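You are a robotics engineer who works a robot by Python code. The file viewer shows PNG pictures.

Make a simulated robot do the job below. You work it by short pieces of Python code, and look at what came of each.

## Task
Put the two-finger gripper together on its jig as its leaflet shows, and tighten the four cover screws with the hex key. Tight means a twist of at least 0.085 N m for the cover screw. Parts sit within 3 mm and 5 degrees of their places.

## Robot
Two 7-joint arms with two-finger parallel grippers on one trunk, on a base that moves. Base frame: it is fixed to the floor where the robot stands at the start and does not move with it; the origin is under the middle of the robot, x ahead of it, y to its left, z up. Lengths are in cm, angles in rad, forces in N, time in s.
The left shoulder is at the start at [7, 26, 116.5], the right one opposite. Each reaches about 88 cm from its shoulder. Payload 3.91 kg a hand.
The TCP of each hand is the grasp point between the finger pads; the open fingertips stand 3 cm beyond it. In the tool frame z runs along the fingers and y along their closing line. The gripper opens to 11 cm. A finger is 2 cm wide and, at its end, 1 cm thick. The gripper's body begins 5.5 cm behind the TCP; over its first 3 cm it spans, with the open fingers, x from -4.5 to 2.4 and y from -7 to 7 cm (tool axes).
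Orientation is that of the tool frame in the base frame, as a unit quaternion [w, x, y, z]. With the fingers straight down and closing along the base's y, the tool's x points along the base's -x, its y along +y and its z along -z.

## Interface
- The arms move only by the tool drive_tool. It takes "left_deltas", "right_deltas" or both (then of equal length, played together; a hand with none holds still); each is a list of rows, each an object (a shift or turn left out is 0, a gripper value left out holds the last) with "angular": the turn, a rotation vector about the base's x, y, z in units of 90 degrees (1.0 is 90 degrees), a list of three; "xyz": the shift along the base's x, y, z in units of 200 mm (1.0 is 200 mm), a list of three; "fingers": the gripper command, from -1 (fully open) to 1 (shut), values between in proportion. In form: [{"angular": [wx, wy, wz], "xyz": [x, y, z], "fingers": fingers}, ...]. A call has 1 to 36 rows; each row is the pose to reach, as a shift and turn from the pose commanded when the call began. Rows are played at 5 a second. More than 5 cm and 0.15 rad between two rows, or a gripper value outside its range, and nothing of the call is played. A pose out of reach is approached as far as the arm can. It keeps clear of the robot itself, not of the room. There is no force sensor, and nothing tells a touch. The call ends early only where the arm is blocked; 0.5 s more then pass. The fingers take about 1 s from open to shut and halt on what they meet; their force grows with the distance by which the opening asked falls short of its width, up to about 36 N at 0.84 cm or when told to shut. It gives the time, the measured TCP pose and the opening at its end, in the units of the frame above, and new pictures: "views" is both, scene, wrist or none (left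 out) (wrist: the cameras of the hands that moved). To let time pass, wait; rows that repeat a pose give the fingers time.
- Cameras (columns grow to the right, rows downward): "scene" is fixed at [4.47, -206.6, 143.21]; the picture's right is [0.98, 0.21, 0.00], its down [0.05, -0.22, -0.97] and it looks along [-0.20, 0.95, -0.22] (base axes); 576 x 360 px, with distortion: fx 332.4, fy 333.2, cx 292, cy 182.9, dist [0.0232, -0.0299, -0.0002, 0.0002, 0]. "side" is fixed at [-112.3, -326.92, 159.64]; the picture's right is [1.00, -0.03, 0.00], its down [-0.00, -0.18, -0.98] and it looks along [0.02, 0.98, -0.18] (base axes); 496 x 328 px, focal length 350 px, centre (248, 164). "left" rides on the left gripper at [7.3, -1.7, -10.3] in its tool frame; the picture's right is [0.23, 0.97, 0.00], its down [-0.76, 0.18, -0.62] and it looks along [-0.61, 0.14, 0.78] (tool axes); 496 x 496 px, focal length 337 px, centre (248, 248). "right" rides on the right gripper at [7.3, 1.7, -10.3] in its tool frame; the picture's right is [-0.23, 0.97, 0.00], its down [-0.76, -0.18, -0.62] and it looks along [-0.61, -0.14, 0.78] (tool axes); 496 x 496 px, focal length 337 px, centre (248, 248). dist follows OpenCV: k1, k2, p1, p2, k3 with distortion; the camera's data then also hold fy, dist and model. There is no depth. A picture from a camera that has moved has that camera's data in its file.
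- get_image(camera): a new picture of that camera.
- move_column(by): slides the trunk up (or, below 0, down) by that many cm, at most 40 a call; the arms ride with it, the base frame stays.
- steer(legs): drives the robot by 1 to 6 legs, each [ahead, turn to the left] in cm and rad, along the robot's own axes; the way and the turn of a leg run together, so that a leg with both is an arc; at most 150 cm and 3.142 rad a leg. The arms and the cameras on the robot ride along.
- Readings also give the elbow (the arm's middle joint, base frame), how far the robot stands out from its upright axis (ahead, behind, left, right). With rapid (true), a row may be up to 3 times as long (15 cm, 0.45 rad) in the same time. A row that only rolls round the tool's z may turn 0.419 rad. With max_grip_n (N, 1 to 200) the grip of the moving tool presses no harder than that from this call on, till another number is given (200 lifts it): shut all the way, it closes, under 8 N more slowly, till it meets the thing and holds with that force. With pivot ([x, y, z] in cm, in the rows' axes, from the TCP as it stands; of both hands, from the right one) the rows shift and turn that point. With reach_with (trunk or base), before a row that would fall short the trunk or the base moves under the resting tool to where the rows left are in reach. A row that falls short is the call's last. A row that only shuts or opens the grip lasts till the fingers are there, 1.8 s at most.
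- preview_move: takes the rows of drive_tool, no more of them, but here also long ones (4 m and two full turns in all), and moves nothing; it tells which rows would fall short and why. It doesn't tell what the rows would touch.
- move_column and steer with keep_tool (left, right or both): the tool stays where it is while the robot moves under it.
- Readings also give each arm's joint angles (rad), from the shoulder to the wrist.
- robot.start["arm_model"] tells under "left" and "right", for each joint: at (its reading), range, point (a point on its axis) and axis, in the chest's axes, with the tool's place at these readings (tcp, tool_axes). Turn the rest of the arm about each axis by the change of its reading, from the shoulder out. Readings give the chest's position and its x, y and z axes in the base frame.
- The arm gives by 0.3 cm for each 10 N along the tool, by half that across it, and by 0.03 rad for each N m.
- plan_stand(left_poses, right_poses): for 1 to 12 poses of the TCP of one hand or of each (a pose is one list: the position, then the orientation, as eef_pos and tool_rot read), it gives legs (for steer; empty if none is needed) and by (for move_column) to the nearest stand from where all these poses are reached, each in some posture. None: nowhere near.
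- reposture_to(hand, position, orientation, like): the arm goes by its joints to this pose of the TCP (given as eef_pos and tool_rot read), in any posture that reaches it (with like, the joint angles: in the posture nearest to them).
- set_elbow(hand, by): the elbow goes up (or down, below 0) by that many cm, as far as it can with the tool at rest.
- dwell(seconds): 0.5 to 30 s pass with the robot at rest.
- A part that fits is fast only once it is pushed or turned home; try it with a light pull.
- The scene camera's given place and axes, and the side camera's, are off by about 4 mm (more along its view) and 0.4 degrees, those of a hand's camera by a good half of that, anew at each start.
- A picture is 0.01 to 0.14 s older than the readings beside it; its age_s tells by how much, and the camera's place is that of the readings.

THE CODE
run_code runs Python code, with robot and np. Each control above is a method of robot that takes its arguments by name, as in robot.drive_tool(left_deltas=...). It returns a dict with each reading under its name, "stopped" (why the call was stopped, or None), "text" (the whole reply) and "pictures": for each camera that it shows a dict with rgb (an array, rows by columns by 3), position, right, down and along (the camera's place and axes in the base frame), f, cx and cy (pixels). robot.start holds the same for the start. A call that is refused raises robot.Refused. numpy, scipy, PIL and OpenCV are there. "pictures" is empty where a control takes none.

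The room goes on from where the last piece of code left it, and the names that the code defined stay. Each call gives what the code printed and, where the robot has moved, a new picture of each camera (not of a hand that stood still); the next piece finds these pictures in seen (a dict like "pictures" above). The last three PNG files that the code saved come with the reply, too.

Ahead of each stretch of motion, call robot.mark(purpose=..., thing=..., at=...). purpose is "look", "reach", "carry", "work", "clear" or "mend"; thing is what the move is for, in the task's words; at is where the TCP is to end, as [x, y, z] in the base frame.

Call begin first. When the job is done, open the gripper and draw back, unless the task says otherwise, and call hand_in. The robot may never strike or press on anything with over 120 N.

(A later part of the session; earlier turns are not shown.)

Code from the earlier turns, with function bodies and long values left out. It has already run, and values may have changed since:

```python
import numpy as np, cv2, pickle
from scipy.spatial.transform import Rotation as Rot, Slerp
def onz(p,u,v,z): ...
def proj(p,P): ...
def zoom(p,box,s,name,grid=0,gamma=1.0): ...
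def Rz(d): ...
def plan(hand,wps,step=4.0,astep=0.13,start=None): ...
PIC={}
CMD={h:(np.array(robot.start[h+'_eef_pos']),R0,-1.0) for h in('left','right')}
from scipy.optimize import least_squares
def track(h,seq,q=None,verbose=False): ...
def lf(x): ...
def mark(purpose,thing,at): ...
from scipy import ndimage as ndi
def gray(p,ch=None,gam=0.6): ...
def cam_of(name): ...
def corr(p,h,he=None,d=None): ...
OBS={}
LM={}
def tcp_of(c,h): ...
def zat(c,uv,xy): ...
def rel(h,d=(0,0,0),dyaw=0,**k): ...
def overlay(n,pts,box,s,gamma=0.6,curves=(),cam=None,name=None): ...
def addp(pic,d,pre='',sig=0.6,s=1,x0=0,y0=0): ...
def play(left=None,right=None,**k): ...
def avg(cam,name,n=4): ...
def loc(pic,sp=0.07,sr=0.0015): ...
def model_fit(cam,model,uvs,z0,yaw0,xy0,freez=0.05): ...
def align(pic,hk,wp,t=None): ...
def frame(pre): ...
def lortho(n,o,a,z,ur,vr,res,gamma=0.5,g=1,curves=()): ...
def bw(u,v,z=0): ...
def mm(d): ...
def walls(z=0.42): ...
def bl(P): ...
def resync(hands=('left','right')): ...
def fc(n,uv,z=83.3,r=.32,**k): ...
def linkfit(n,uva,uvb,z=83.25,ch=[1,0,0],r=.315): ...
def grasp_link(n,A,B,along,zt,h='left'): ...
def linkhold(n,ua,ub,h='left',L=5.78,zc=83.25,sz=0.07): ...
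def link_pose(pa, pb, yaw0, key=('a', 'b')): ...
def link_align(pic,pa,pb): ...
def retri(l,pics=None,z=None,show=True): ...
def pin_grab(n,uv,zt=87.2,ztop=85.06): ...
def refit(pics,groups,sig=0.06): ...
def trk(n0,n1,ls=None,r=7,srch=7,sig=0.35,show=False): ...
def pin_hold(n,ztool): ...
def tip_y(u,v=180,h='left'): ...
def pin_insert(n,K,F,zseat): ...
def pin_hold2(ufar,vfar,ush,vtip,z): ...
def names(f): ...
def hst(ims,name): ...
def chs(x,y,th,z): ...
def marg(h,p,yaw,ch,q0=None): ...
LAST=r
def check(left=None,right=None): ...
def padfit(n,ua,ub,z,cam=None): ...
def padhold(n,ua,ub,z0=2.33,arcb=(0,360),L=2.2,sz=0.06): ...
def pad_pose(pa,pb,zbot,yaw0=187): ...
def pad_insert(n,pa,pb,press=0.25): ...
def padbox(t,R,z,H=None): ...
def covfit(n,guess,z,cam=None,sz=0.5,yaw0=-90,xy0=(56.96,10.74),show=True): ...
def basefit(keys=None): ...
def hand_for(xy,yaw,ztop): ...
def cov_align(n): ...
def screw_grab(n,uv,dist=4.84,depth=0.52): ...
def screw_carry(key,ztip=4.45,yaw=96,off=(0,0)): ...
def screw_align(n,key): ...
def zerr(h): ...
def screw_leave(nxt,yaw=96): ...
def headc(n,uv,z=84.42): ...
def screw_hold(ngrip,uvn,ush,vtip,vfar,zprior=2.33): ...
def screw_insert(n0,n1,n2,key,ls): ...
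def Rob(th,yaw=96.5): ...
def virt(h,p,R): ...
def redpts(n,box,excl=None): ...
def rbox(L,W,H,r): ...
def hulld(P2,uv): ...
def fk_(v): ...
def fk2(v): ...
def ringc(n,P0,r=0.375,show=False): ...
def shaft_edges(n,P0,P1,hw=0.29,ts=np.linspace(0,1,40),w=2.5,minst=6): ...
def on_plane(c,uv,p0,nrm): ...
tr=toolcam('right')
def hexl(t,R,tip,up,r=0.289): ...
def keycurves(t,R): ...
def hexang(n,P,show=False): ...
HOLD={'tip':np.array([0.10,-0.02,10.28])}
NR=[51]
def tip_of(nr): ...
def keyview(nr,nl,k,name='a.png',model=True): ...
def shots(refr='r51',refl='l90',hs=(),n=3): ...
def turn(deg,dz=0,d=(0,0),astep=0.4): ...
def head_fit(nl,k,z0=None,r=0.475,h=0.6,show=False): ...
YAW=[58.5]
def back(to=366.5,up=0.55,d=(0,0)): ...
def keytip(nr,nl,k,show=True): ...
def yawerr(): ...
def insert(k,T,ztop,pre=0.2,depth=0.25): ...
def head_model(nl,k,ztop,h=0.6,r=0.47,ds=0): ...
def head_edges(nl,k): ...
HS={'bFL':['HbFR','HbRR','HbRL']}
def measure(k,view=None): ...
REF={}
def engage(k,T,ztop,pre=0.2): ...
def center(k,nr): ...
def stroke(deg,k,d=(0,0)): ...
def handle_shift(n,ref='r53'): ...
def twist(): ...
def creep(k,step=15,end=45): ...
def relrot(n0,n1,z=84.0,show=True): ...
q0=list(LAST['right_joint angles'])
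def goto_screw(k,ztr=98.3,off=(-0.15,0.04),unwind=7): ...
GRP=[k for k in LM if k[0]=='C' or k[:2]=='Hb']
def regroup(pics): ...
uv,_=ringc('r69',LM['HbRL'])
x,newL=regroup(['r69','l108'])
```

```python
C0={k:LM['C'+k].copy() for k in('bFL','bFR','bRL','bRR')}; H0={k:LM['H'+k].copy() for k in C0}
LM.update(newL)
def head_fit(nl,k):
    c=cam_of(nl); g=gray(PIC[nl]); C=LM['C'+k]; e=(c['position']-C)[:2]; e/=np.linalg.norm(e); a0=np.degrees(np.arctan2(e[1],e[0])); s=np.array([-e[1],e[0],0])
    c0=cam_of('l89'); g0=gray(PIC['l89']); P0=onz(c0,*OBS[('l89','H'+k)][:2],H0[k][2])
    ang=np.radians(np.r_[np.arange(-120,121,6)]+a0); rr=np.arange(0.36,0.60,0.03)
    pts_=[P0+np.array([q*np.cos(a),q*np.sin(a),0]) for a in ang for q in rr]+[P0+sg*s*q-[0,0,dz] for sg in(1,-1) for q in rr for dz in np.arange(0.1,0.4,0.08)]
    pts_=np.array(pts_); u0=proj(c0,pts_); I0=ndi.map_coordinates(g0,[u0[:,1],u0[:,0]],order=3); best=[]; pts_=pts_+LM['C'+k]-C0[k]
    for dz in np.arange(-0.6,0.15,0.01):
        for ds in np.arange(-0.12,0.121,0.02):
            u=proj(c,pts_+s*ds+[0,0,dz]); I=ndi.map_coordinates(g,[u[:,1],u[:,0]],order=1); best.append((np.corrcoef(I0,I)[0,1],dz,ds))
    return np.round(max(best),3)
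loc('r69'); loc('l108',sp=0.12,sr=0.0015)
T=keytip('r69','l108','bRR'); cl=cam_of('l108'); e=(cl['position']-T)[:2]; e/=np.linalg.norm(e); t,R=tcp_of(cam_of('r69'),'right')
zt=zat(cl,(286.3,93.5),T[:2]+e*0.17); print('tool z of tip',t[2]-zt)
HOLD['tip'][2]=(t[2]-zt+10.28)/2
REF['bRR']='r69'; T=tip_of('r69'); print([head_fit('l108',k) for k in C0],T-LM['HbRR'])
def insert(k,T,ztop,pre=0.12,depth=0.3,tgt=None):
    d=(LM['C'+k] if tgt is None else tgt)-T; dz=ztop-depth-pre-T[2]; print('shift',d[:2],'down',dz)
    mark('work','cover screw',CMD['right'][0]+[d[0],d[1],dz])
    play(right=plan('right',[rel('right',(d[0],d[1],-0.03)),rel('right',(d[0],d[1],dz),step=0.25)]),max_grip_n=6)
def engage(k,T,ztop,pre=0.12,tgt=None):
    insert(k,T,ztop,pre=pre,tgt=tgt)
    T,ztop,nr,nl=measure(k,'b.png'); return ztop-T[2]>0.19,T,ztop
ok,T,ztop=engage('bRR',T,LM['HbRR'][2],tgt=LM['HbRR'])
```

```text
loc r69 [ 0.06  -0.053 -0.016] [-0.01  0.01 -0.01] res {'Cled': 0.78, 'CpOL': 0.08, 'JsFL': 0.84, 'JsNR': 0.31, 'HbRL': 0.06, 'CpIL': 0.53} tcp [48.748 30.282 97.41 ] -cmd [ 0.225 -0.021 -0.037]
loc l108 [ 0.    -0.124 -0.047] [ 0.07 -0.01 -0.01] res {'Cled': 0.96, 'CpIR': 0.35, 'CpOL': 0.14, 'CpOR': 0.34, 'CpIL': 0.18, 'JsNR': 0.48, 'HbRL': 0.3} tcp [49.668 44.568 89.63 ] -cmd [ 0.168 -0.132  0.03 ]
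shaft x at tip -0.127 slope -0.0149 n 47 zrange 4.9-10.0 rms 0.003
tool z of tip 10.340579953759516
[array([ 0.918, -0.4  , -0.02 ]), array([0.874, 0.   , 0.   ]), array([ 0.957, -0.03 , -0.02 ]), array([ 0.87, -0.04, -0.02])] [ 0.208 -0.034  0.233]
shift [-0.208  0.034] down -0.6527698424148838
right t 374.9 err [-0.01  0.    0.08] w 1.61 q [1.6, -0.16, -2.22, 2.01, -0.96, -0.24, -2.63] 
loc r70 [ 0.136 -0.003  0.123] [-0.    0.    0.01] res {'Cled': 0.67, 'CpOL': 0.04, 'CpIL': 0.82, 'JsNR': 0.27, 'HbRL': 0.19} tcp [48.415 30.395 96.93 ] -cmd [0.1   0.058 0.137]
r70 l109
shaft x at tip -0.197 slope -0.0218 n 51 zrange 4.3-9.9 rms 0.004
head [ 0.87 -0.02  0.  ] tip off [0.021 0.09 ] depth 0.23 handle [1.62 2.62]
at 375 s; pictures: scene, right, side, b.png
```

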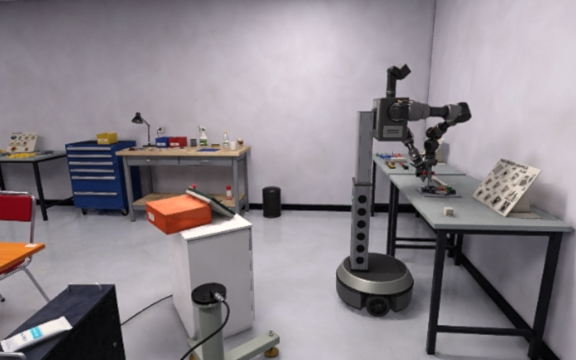

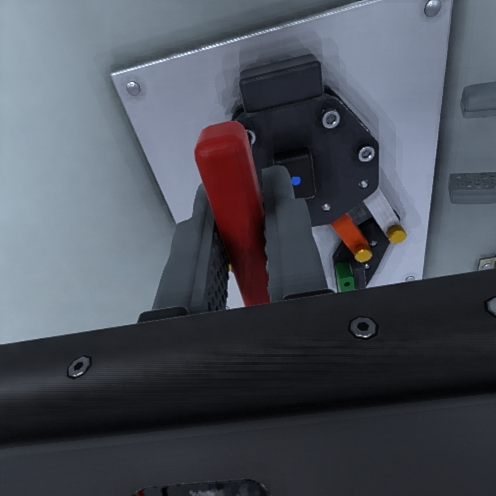

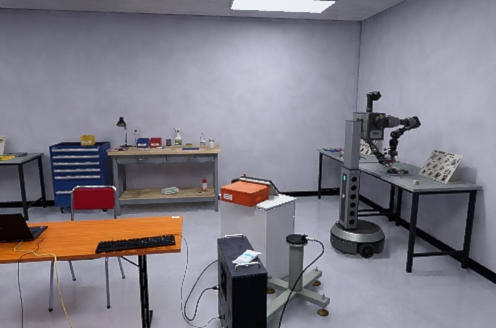

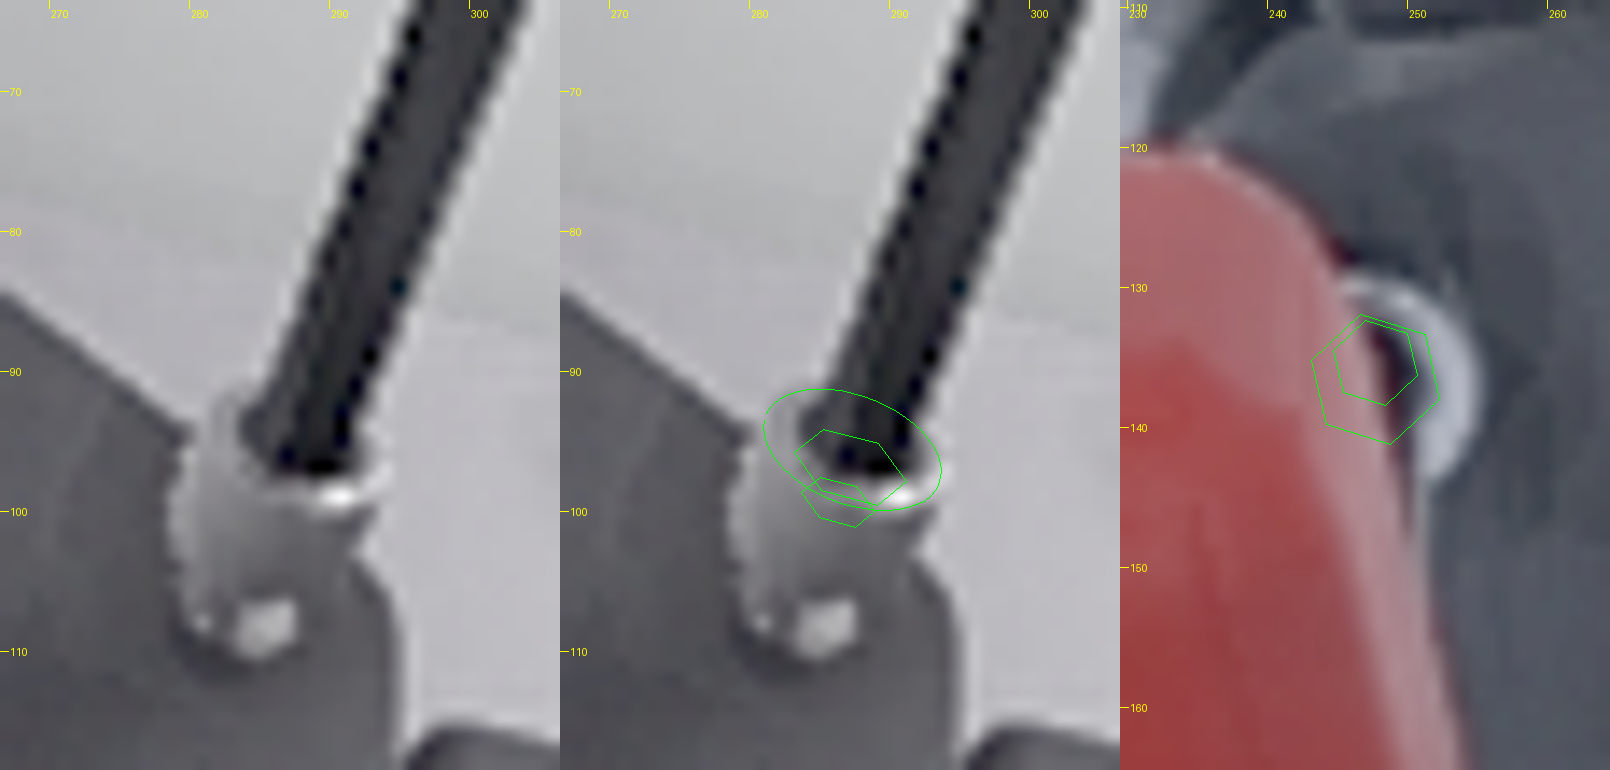

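```python
DONE={}
def run_down(k,T,ztop,nmax=4,engaged=False):
    """full strokes; returns at the hover after the last one"""
    while DONE.get(k,0)<nmax:
        if not engaged:
            ok,T,ztop=engage(k,T,ztop)
            if not ok: print('NOT ENGAGED'); return False,T,ztop
        engaged=False; z0=ztop
        w=stroke(308,k,center(k,'r%d'%NR[0])*0.8); DONE[k]=DONE.get(k,0)+1
        u,v=twist(); print('     twist',u,v)
        if w>1.68: print('PRIED'); return False,T,ztop
        back(up=0.68)
        T,ztop,nr,nl=measure(k,'a.png'); print('==== stroke',DONE[k],'sank %.2f total %.2f'%(z0-ztop,H0[k][2]-ztop))
        if abs((H0[k][2]-ztop)-0.02-0.083*DONE[k])>0.07: print('CHECK HEIGHT'); return False,T,ztop
    return True,T,ztop
ok,T,ztop=run_down('bRR',T,ztop,nmax=2,engaged=True)
```

```text
right t 378.1 err [0.25 0.07 0.  ] w 1.61 q [1.42, -0.05, -2.0, 1.98, -1.24, -0.3, 2.68] 
  yaw 58.5 w 1.61 yawerr -0.60
     twist 1.0 2.875
right t 381.7 err [0.04 0.04 0.01] w 1.61 q [1.58, -0.13, -2.18, 2.01, -1.01, -0.24, -2.65] 
loc r71 [-0.075 -0.056  0.024] [-0.    0.01 -0.01] res {'Cled': 0.84, 'CpOL': 0.12, 'CpIL': 0.6, 'JsNR': 0.43, 'HbRL': 0.22} tcp [48.635 30.29  97.413] -cmd [0.176 0.014 0.026]
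r71 l110
shaft x at tip -0.055 slope -0.0085 n 47 zrange 4.9-10.0 rms 0.003
head [ 0.937 -0.09   0.02 ] tip off [ 0.044 -0.031] depth -0.33 handle [1.38 3.62]
==== stroke 1 sank 0.07 total 0.09
shift [-0.044  0.031] down -0.7467890696912747
right t 382.6 err [0.17 0.11 0.07] w 1.61 q [1.56, -0.14, -2.18, 2.0, -1.0, -0.24, -2.66] 
loc r72 [ 0.07   0.034 -0.003] [ 0.01 -0.   -0.  ] res {'Cled': 0.82, 'CpOL': 0.21, 'CpIL': 0.55, 'JsNR': 0.21, 'HbRL': 0.21} tcp [48.592 30.376 96.806] -cmd [0.177 0.069 0.165]
r72 l111
shaft x at tip -0.093 slope -0.0135 n 52 zrange 4.2-9.9 rms 0.003
head [ 0.917 -0.1    0.   ] tip off [0.026 0.046] depth 0.27 handle [1.38 3.5 ]
right t 385.9 err [0.23 0.04 0.13] w 1.61 q [1.43, -0.06, -2.02, 1.99, -1.22, -0.3, 2.68] 
  yaw 58.5 w 1.61 yawerr -0.09
     twist 0.875 3.375
right t 389.4 err [ 0.15 -0.09  0.01] w 1.61 q [1.58, -0.13, -2.18, 2.02, -1.0, -0.24, -2.64] 
loc r73 [ 0.111 -0.05   0.026] [-0.01 -0.   -0.  ] res {'Cled': 0.68, 'CpOL': 0.28, 'CpIL': 0.33, 'JsNR': 0.1, 'HbRL': 0.08} tcp [48.561 30.188 97.225] -cmd [ 0.144 -0.073 -0.011]
r73 l112
shaft x at tip -0.084 slope -0.0113 n 48 zrange 4.7-10.0 rms 0.003
head [ 0.917 -0.17   0.02 ] tip off [-0.006 -0.07 ] depth -0.22 handle [1.12 4.25]
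==== stroke 2 sank 0.07 total 0.17
at 389 s; pictures: scene, side, b.png, a.png
```

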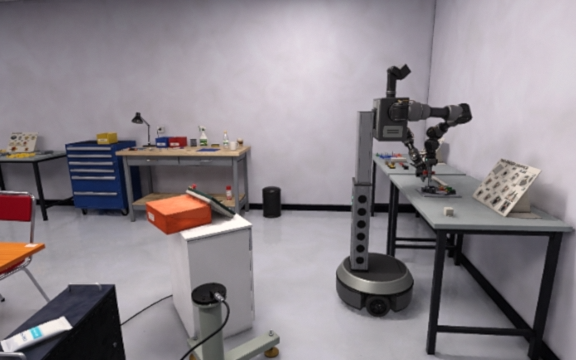

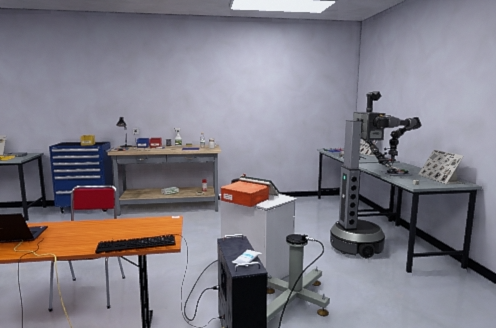

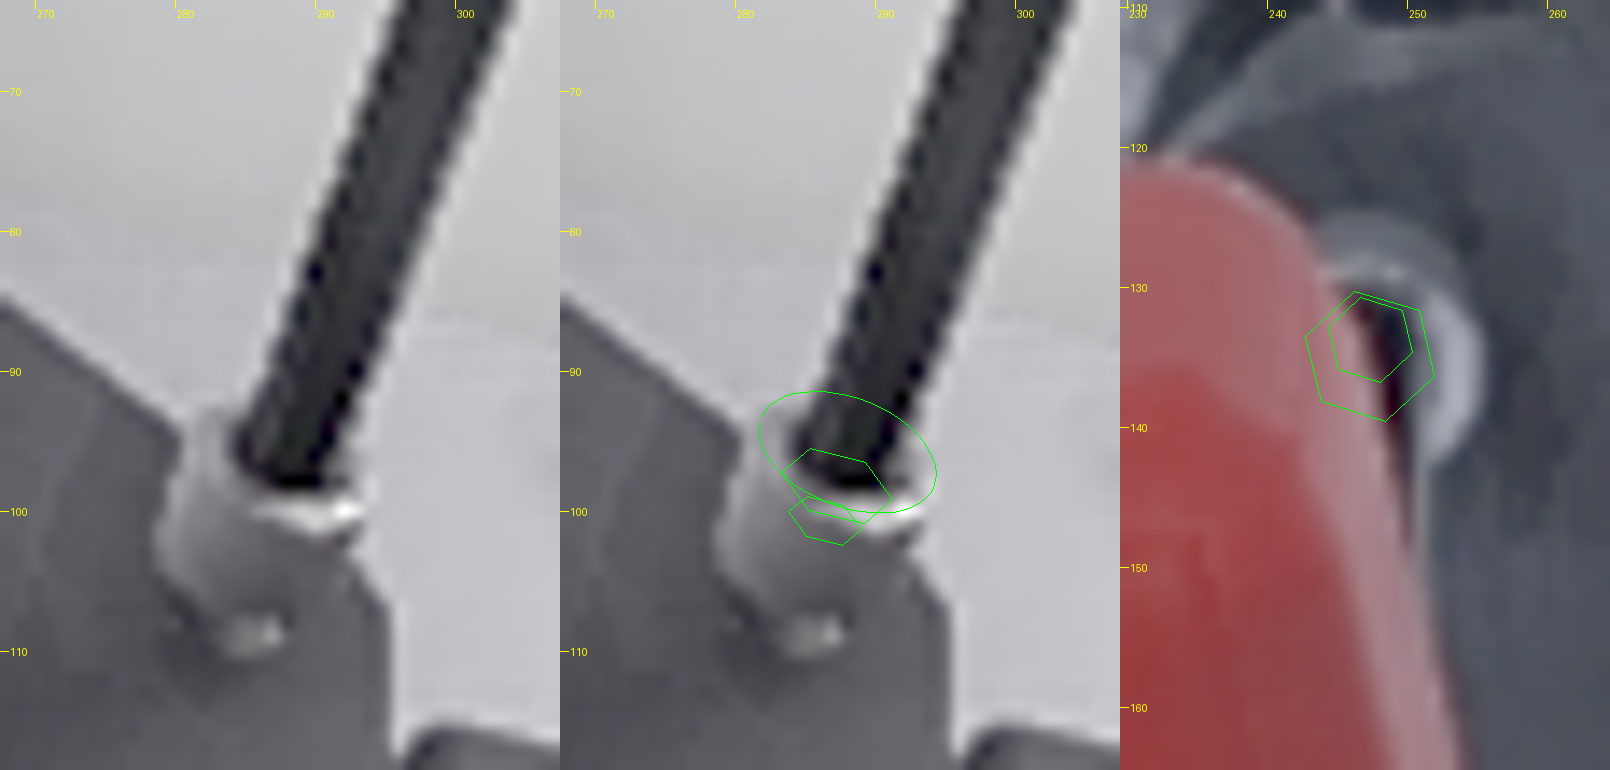

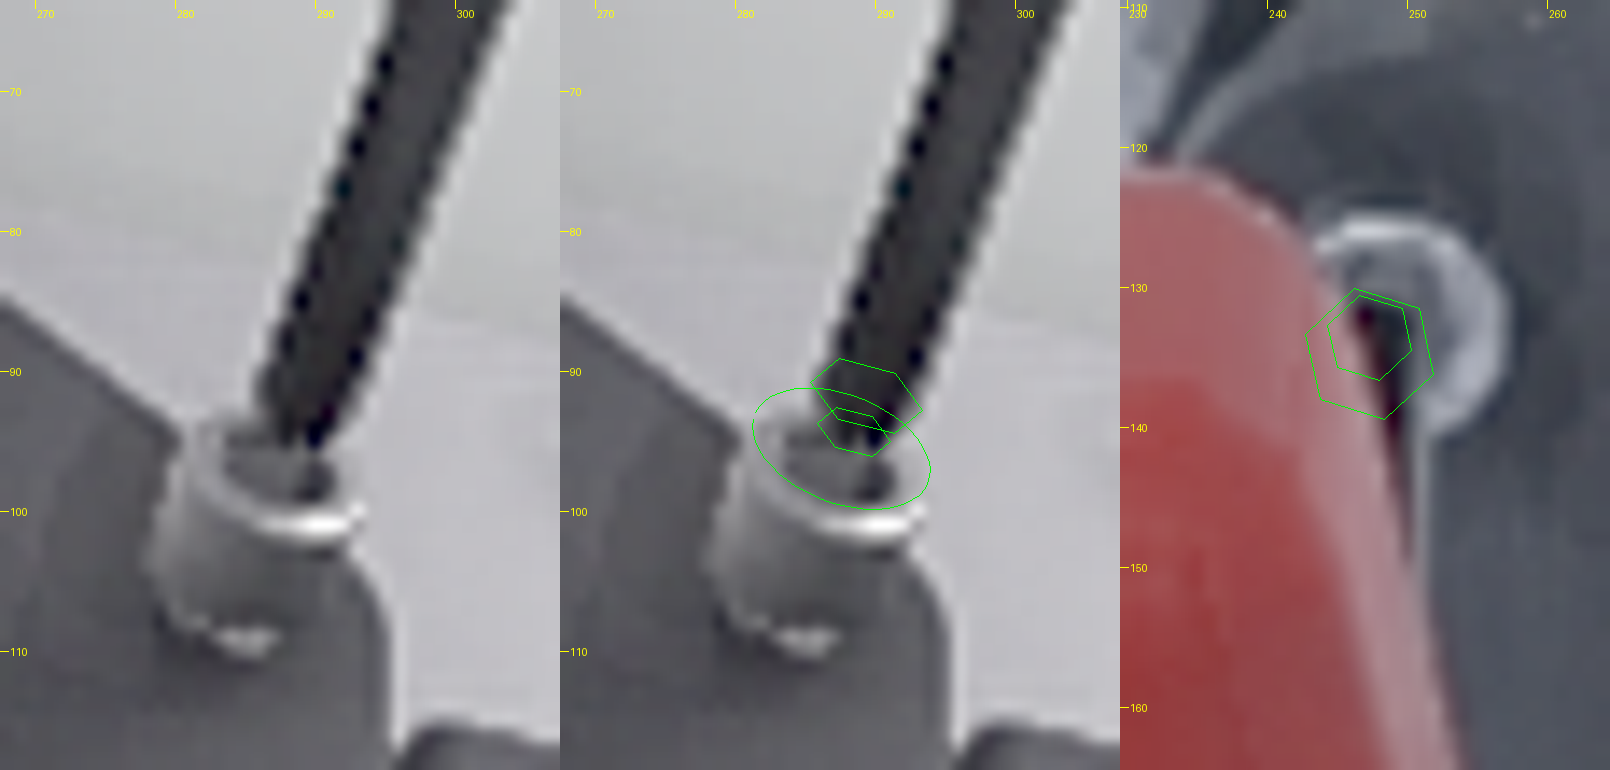

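```python
Pe=np.array([3.8,0,0.3]); ja=(proj(tr,Pe+[0.01,0,0])-proj(tr,Pe))[1]/0.01; jb=(proj(tr,Pe+[0,0,0.01])-proj(tr,Pe))[1]/0.01; print(ja,jb)
def keytip(nr,nl,k,show=True):
    t,R=tcp_of(cam_of(nr),'right'); cl=cam_of(nl); x0=HOLD['tip'][0]
    for it in range(2):
        mid,wd,P=shaft_edges(nl,t+R.apply([x0*0.4,0,3.4]),t+R.apply([x0,0,10.0]),w=4,ts=np.linspace(0,1,60))
        Q=np.array([R.inv().apply(on_plane(cl,m,t,R.apply([0,1,0]))-t) for m in mid]); ok=(wd>0.43)&(wd<0.64); Q=Q[ok]
        s=least_squares(lambda v:(v[0]+v[1]*(Q[:,2]-10.2)-Q[:,0])/0.012,[x0,0.],loss='cauchy'); x0=s.x[0]
    u,v=handle_shift(nr); xh=x0-10*s.x[1]; dz=(v-ja*(xh-0.14))/jb+3.8*(s.x[1]+0.004)
    HOLD['tip'][0]=x0; HOLD['tip'][2]=0.5*HOLD['tip'][2]+0.5*(10.3+dz)
    print('shaft x at tip %.3f at handle %.3f n %d dz %.2f -> tip z %.2f'%(x0,xh,len(Q),dz,HOLD['tip'][2]))
    return t+R.apply(HOLD['tip'])
for a_,b_ in (('r57','l96'),('r62','l101'),('r65','l104'),('r69','l108'),('r71','l110'),('r73','l112')): T=keytip(a_,b_,'bRR')
ok,T,ztop=run_down('bRR',T,ztop,nmax=4)
```

```text
-32.36162408463343 -11.363784510804464
shaft x at tip 0.005 at handle 0.117 n 48 dz 0.04 -> tip z 10.32
shaft x at tip -0.133 at handle 0.105 n 49 dz -0.01 -> tip z 10.31
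shaft x at tip -0.073 at handle 0.084 n 50 dz 0.01 -> tip z 10.31
shaft x at tip -0.127 at handle 0.021 n 47 dz 0.06 -> tip z 10.33
shaft x at tip -0.055 at handle 0.030 n 47 dz -0.02 -> tip z 10.30
shaft x at tip -0.084 at handle 0.029 n 48 dz -0.09 -> tip z 10.26
shift [0.006 0.07 ] down -0.6888877501709629
right t 390.5 err [ 0.11 -0.09  0.11] w 1.61 q [1.56, -0.14, -2.19, 2.0, -1.0, -0.25, -2.65] 
loc r74 [0.032 0.083 0.067] [0. 0. 0.] res {'Cled': 0.94, 'CpOL': 0.07, 'CpIL': 0.56, 'JsNR': 0.15, 'HbRL': 0.03} tcp [48.594 30.315 96.64 ] -cmd [ 0.171 -0.016  0.093]
r74 l113
shaft x at tip -0.075 at handle 0.037 n 53 dz -0.11 -> tip z 10.22
head [ 0.851 -0.17   0.02 ] tip off [0.021 0.033] depth 0.28 handle [1.12 4.25]
right t 393.9 err [ 0.24 -0.04  0.06] w 1.61 q [1.43, -0.06, -2.02, 1.98, -1.22, -0.3, 2.68] 
  yaw 58.5 w 1.61 yawerr -0.35
     twist 0.75 3.75
right t 397.4 err [ 0.1   0.1  -0.09] w 1.61 q [1.58, -0.14, -2.19, 2.01, -0.99, -0.23, -2.65] 
loc r75 [-0.035  0.071  0.043] [ 0.    0.01 -0.  ] res {'Cled': 0.57, 'CpOL': 0.11, 'CpIL': 0.58, 'JsNR': 0.22, 'HbRL': 0.04} tcp [48.578 30.345 97.087] -cmd [ 0.154  0.011 -0.054]
r75 l114
shaft x at tip -0.029 at handle 0.050 n 50 dz -0.17 -> tip z 10.18
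head [ 0.846 -0.26   0.   ] tip off [-0.044  0.023] depth -0.30 handle [1.25 4.62]
==== stroke 3 sank 0.09 total 0.26
shift [ 0.044 -0.023] down -0.7216178328379783
right t 398.5 err [-0.02 -0.07  0.06] w 1.61 q [1.57, -0.14, -2.2, 2.0, -0.99, -0.25, -2.65] 
loc r76 [ 0.01  -0.044 -0.03 ] [-0.  0. -0.] res {'Cled': 0.76, 'CpOL': 0.26, 'CpIL': 0.54, 'JsNR': 0.16, 'HbRL': 0.19} tcp [48.594 30.324 96.547] -cmd [0.126 0.012 0.127]
r76 l115
shaft x at tip -0.058 at handle 0.032 n 54 dz -0.13 -> tip z 10.18
head [ 0.825 -0.26   0.02 ] tip off [0.034 0.018] depth 0.24 handle [1.25 4.75]
right t 401.9 err [0.09 0.1  0.13] w 1.61 q [1.42, -0.06, -2.03, 1.97, -1.21, -0.3, 2.66] 
  yaw 58.5 w 1.61 yawerr -0.19
     twist 0.625 4.5
right t 405.4 err [ 0.15  0.03 -0.12] w 1.61 q [1.59, -0.15, -2.2, 2.0, -0.98, -0.23, -2.65] 
loc r77 [0.033 0.059 0.072] [ 0.  0. -0.] res {'Cled': 0.63, 'CpOL': 0.16, 'CpIL': 0.47, 'JsNR': 0.25, 'HbRL': 0.14} tcp [48.64  30.416 96.945] -cmd [ 0.171  0.109 -0.069]
r77 l116
shaft x at tip -0.039 at handle 0.025 n 51 dz -0.16 -> tip z 10.16
head [ 0.837 -0.35   0.02 ] tip off [0.024 0.078] depth -0.27 handle [1.12 5.38]
==== stroke 4 sank 0.09 total 0.35
at 405 s; pictures: scene, side, b.png, a.png
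```

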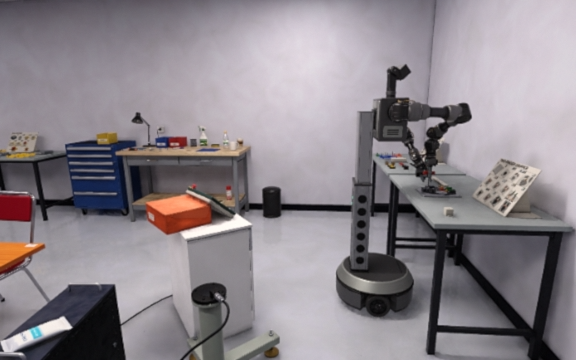

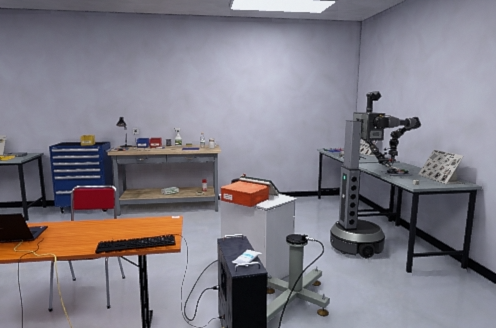

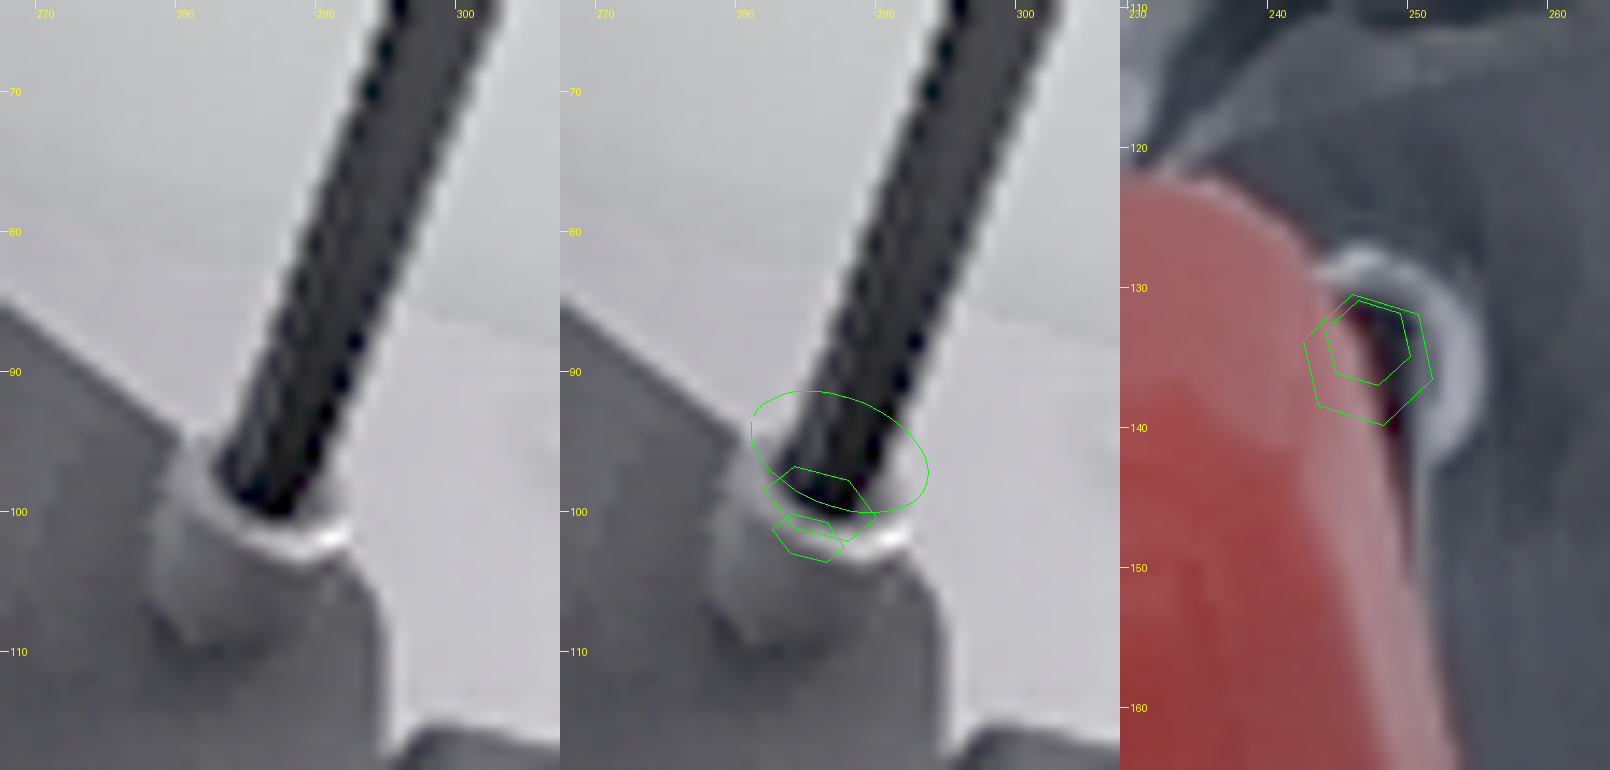

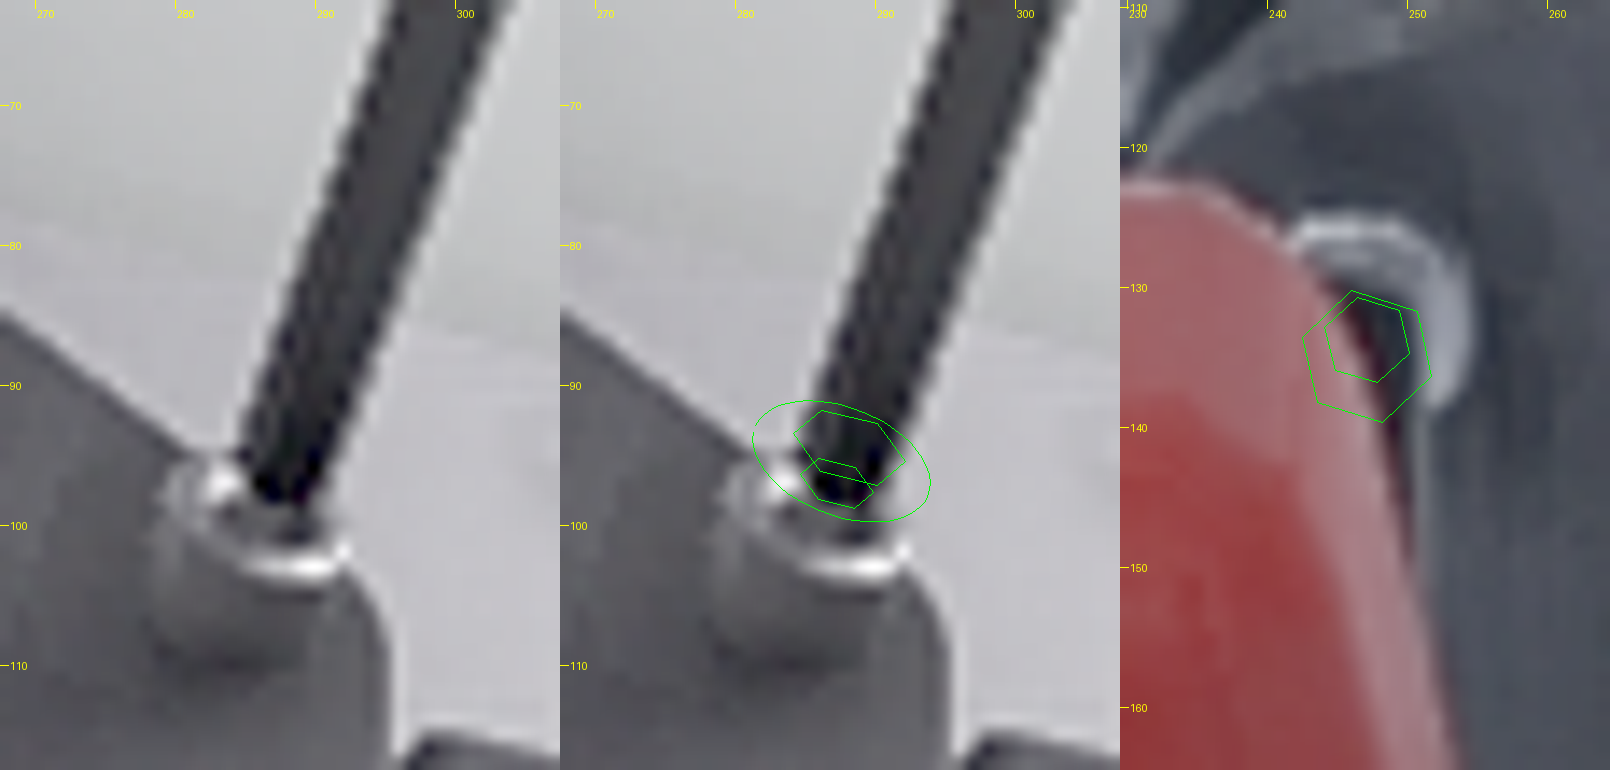

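```python
def finish(k,T,ztop,first=175):
    ok,T,ztop=engage(k,T,ztop)
    if not ok: print('NOT ENGAGED'); return False
    u0=handle_shift('r%d'%NR[0])[0]-0.35; w0=LAST['right_gripper_width']; deg=first; d=center(k,'r%d'%NR[0])*0.8
    while True:
        w=stroke(deg,k,d); d=(0,0); u,v=twist(); du=u-u0; print('     twist %.2f'%du)
        if du<-6.5: return True
        deg=8 if du<-4 else 14 if du<-1.2 else 22 if (du<-0.7 or YAW[0]<130) else 35
        j7=LAST['right_joint angles'][6]; room=np.degrees(2.94-j7)
        if room<6: print('OUT OF TRAVEL'); return False
        deg=min(deg,room)
ok=finish('bRR',T,ztop)
nr,nl=shots(refr=None); print(ok,head_fit(nl,'bRR'),handle_shift(nr)); keyview(nr,nl,'bRR')
```

```text
shift [-0.024 -0.078] down -0.6886030521666981
right t 406.5 err [ 0.18 -0.03  0.04] w 1.61 q [1.57, -0.14, -2.21, 2.0, -0.97, -0.24, -2.66] 
loc r78 [0.027 0.012 0.094] [ 0.    0.   -0.01] res {'Cled': 0.94, 'CpOL': 0.09, 'CpIL': 0.33, 'JsNR': 0.3, 'HbRL': 0.09} tcp [48.667 30.268 96.391] -cmd [0.221 0.039 0.065]
r78 l117
shaft x at tip -0.024 at handle 0.040 n 56 dz -0.21 -> tip z 10.13
head [ 0.833 -0.35   0.02 ] tip off [ 0.022 -0.016] depth 0.25 handle [1.12 5.5 ]
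right t 408.6 err [0.16 0.06 0.14] w 1.61 q [1.44, -0.06, -2.04, 1.98, -1.19, -0.3, 0.36] 
  yaw 191.5 w 1.61 yawerr -0.25
     twist -0.15
right t 409.4 err [0.15 0.07 0.13] w 1.61 q [1.43, -0.06, -2.03, 1.98, -1.21, -0.31, 0.96] 
  yaw 156.5 w 1.61 yawerr -0.15
     twist -0.03
right t 410.1 err [0.15 0.08 0.12] w 1.61 q [1.43, -0.07, -2.04, 1.98, -1.2, -0.31, 1.58] 
  yaw 121.5 w 1.61 yawerr -0.17
     twist 0.22
right t 410.9 err [0.18 0.09 0.12] w 1.62 q [1.4, -0.05, -2.0, 1.97, -1.24, -0.31, 1.94] 
  yaw 99.5 w 1.62 yawerr 0.16
     twist -1.52
right t 411.8 err [0.13 0.09 0.05] w 1.68 q [1.43, -0.07, -2.05, 1.97, -1.19, -0.3, 2.2] 
  yaw 85.5 w 1.68 yawerr 0.04
     twist -6.65
r79 l118
True [ 0.787 -0.41   0.02 ] (-5.875, 7.125)
at 412 s; pictures: scene, right, side, b.png, a.png
```

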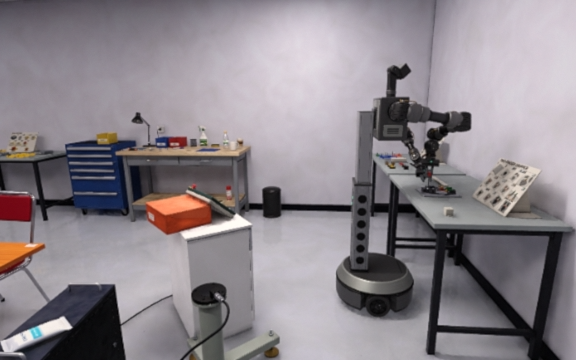

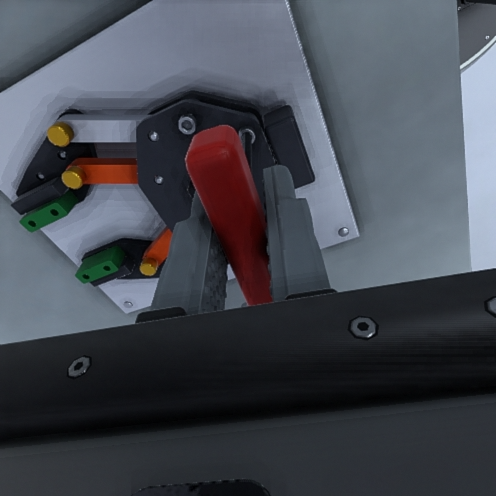

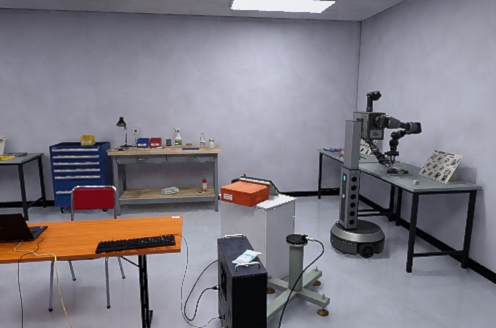

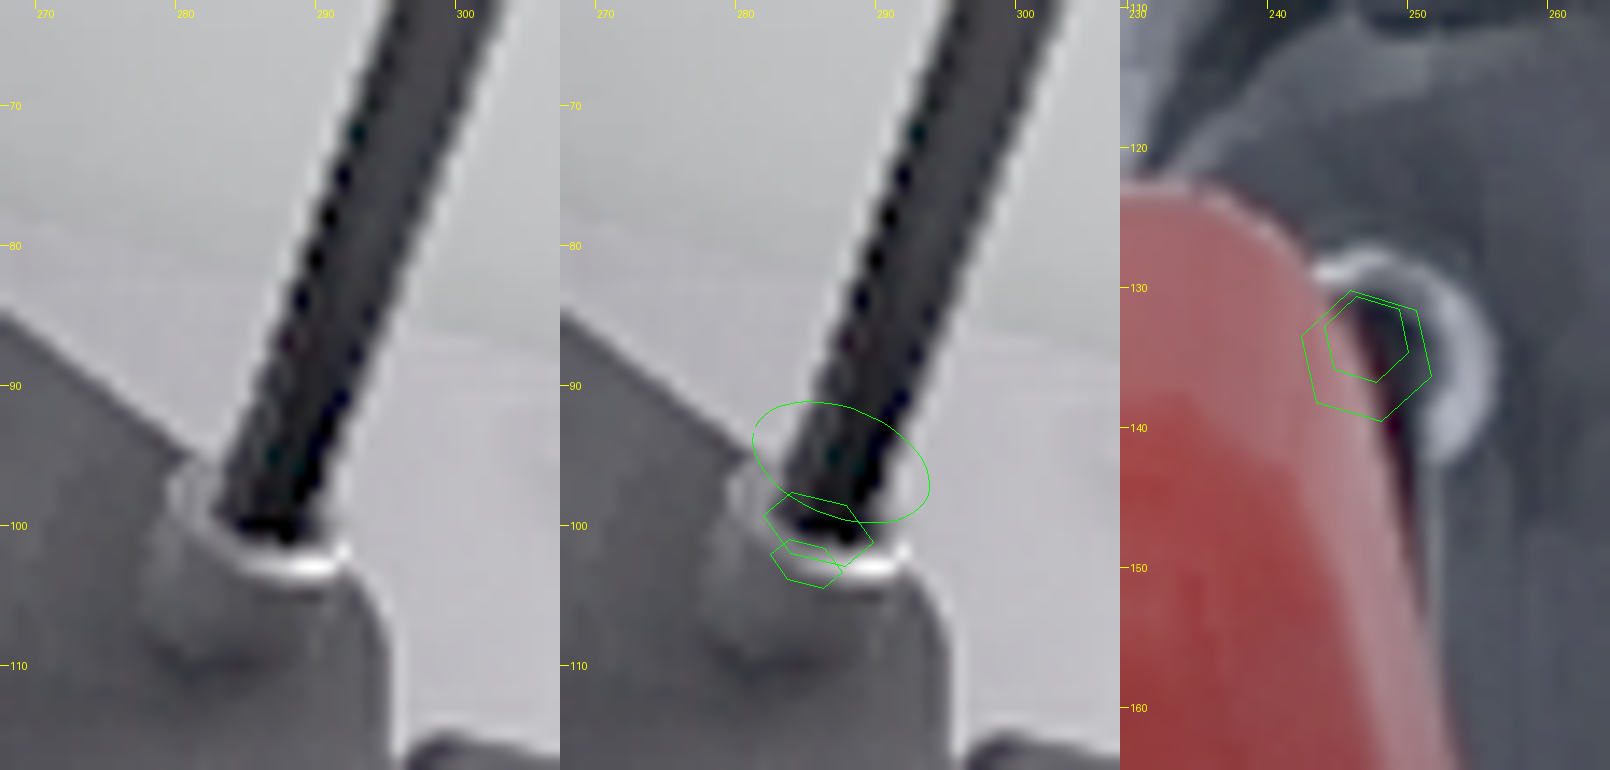

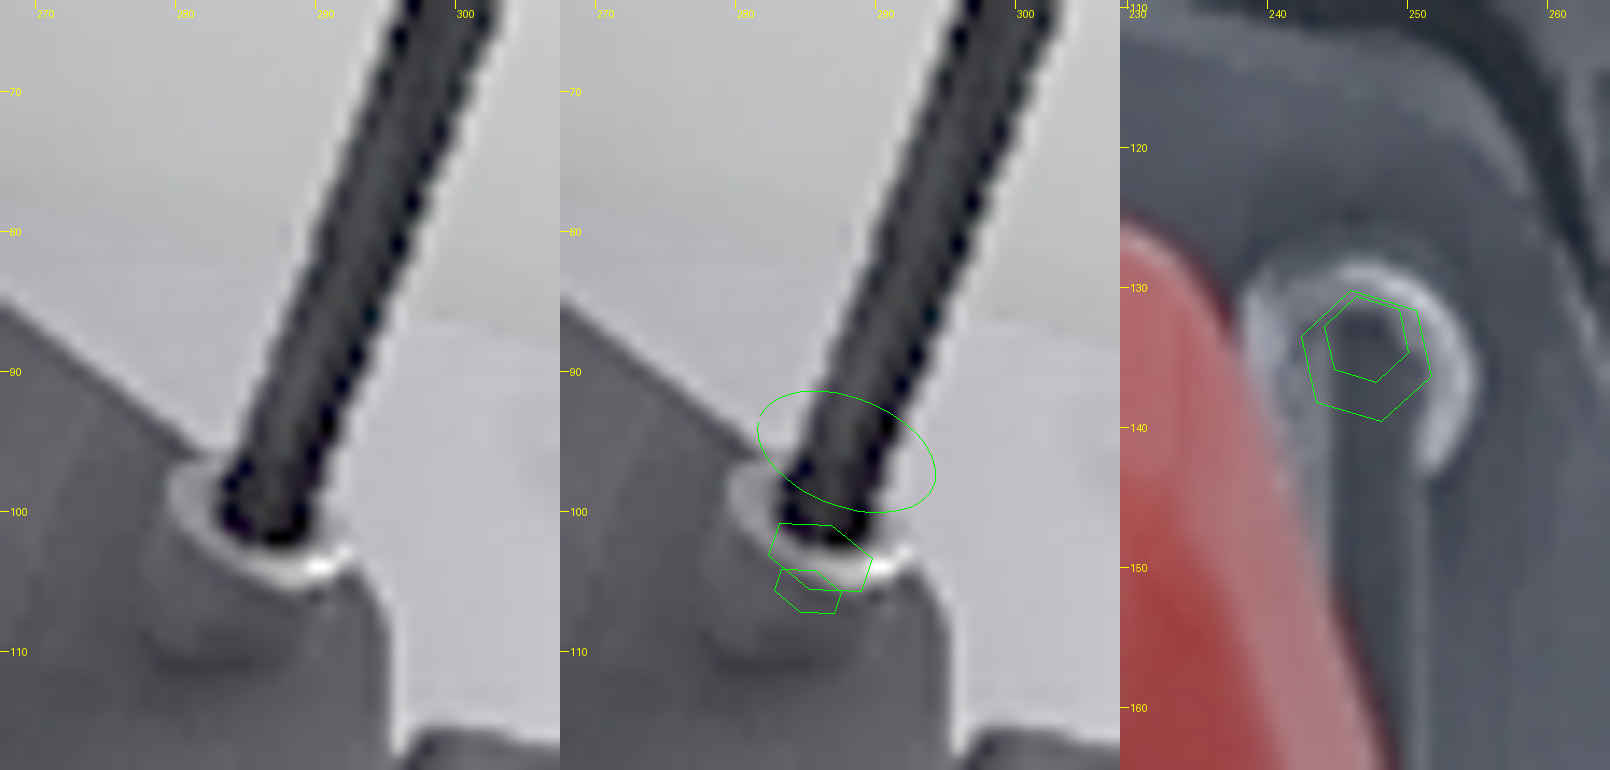

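```python
import inspect
mark('work','cover screw',CMD['right'][0])
print(twist())
w=stroke(5,'bRR'); print(twist())
print(goto_screw('bRL'))
k='bRL'
T,ztop,nr,nl=measure(k,'a.png')
print(LAST['right_joint angles'])
```

```text
(-5.875, 7.125)
right t 412.5 err [0.12 0.07 0.04] w 1.78 q [1.43, -0.07, -2.04, 1.97, -1.2, -0.31, 2.28] 
  yaw 80.5 w 1.78 yawerr 0.42
(-8.875, 8.25)
18 (array([ 1.509, -0.215, -2.077,  1.873, -1.113, -0.2  , -2.667]), np.float64(0.1850574579575246), np.float64(0.00232006915404161))
every row is in reach
right t 416.6 err [ 0.03 -0.05 -0.06] w 1.56 q [1.55, -0.23, -2.11, 1.88, -1.06, -0.17, -2.66] 
True
loc r80 [-0.029  0.014  0.012] [ 0.01 -0.01 -0.01] res {'CpOR': 0.4, 'JsFL': 0.58, 'JsNR': 0.26, 'HbFR': 0.29} tcp [48.161 35.322 97.396] -cmd [ 0.187  0.035 -0.079]
r80 l119
shaft x at tip -0.166 at handle -0.062 n 54 dz 0.13 -> tip z 10.28
head [ 0.856 -0.04  -0.02 ] tip off [0.135 0.094] depth -0.26 handle [2.12 4.75]
[1.548, -0.232, -2.114, 1.878, -1.058, -0.171, -2.655]
at 417 s; pictures: scene, right, side, a.png
```

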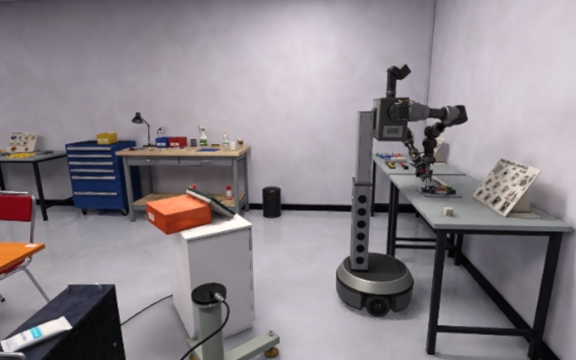

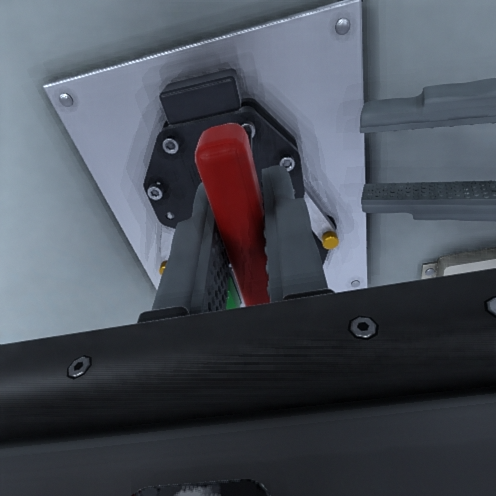

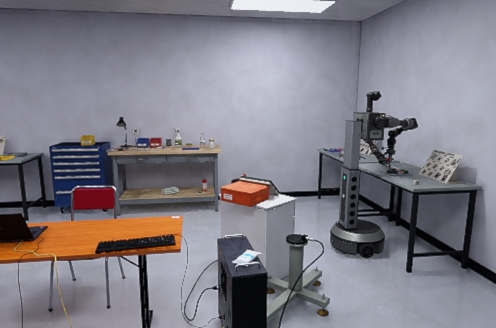

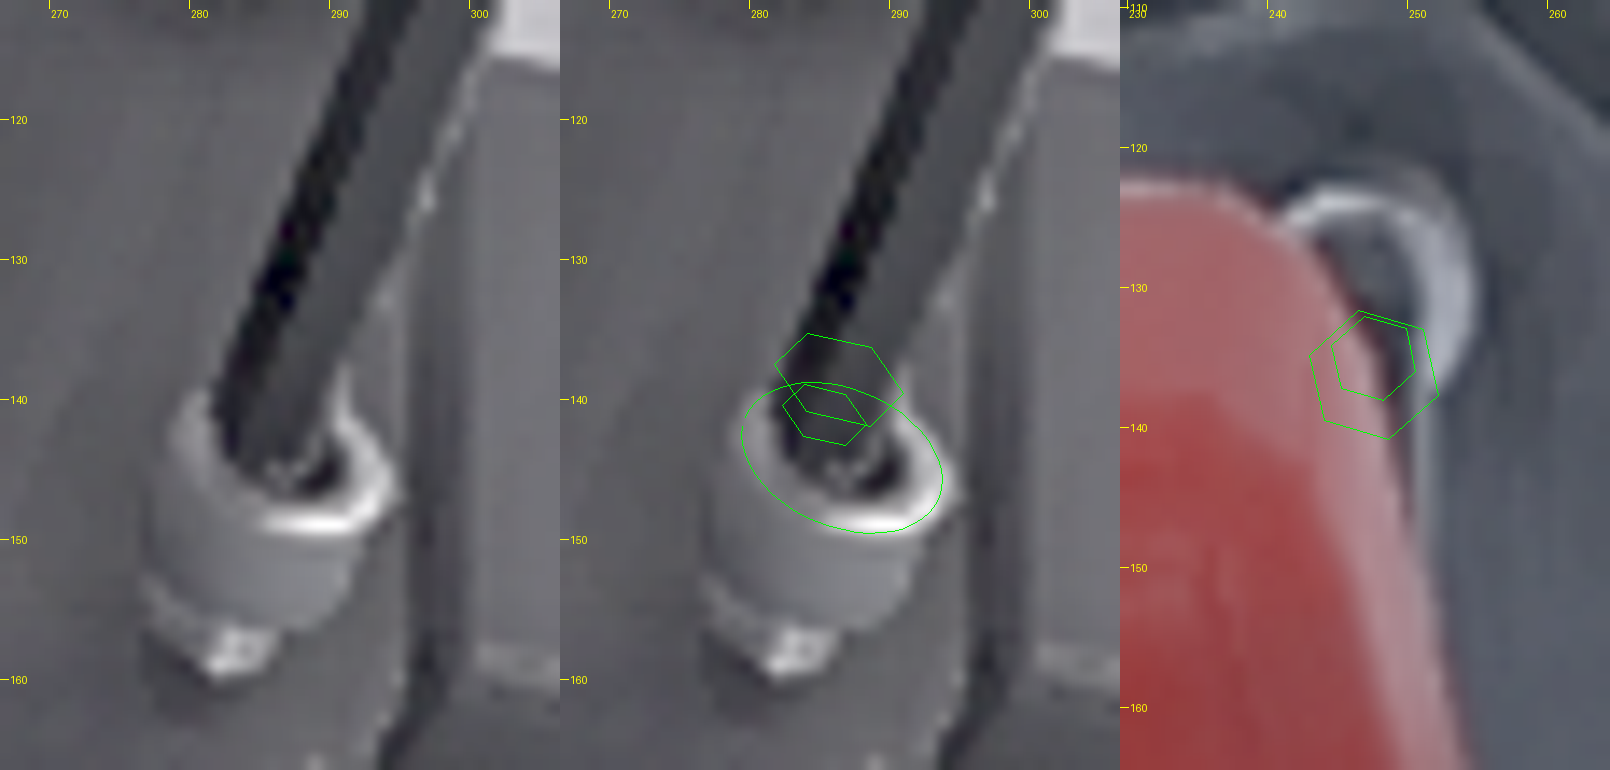

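```python
ls=[l for l in LM if l[0] in 'CHJ' and l!='Hscr']
print({l:np.round(LM[l],2) for l in ls})
overlay(nr,{l:LM[l] for l in ls},(130,50,320,240),7,gamma=0.6).save('a.png')
overlay(nl,{l:LM[l] for l in ls},(130,60,340,230),7,gamma=0.6).save('b.png')
print([ (l,OBS[(nl,l)]) for l in LM if (nl,l) in OBS])
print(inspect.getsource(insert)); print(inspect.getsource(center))
```

```text
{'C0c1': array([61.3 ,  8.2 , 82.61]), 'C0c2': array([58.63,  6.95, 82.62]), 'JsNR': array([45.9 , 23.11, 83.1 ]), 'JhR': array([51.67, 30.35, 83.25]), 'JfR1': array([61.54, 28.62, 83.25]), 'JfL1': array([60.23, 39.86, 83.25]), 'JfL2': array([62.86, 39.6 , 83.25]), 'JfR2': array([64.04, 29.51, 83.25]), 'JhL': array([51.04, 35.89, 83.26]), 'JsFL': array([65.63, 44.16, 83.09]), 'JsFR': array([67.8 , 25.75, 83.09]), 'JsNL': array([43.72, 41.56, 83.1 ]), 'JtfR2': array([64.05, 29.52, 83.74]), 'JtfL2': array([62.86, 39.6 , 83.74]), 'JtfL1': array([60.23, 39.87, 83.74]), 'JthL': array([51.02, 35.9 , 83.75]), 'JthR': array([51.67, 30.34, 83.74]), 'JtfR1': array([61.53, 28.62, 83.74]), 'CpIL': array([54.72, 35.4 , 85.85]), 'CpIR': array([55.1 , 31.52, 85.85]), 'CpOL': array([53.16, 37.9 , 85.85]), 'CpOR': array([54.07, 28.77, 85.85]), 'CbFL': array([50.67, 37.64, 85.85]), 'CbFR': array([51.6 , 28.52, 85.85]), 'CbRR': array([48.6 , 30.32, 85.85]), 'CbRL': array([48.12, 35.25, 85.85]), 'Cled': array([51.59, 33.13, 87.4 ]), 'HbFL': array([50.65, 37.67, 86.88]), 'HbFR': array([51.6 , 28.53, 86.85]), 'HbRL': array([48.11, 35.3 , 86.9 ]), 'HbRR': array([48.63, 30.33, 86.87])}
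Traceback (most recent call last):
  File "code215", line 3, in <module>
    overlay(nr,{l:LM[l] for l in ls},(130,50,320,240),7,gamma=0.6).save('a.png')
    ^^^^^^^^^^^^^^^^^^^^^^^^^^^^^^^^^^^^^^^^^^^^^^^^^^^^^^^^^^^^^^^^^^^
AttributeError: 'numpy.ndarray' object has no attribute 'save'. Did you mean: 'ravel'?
at 417 s; pictures: none, as the robot has not moved
```

```python
ls=[l for l in LM if l[0] in 'CH' and l!='Hscr' and l[1]!='0']
hst([overlay(nr,{l:LM[l] for l in ls},(130,50,320,240),7,gamma=0.6)],'a.png')
hst([overlay(nl,{l:LM[l] for l in ls},(130,60,340,230),7,gamma=0.6)],'b.png')
print([ (l,OBS[(nl,l)]) for l in LM if (nl,l) in OBS])
```

```text
[('CpIL', (np.float64(180.59514569376455), np.float64(126.86250939223373), 0.35)), ('CpIR', (np.float64(190.5803063369347), np.float64(89.39111584079336), 0.35)), ('CpOL', (np.float64(193.97771718791248), np.float64(161.1640205377264), 0.35)), ('CpOR', (np.float64(214.9466202709037), np.float64(71.86136585856471), 0.35)), ('Cled', (np.float64(241.3827181132055), np.float64(99.54026845707585), 0.35)), ('HbFR', (np.float64(250.77084371322164), np.float64(68.11578022614444), 0.35))]
at 417 s; pictures: a.png, b.png
```

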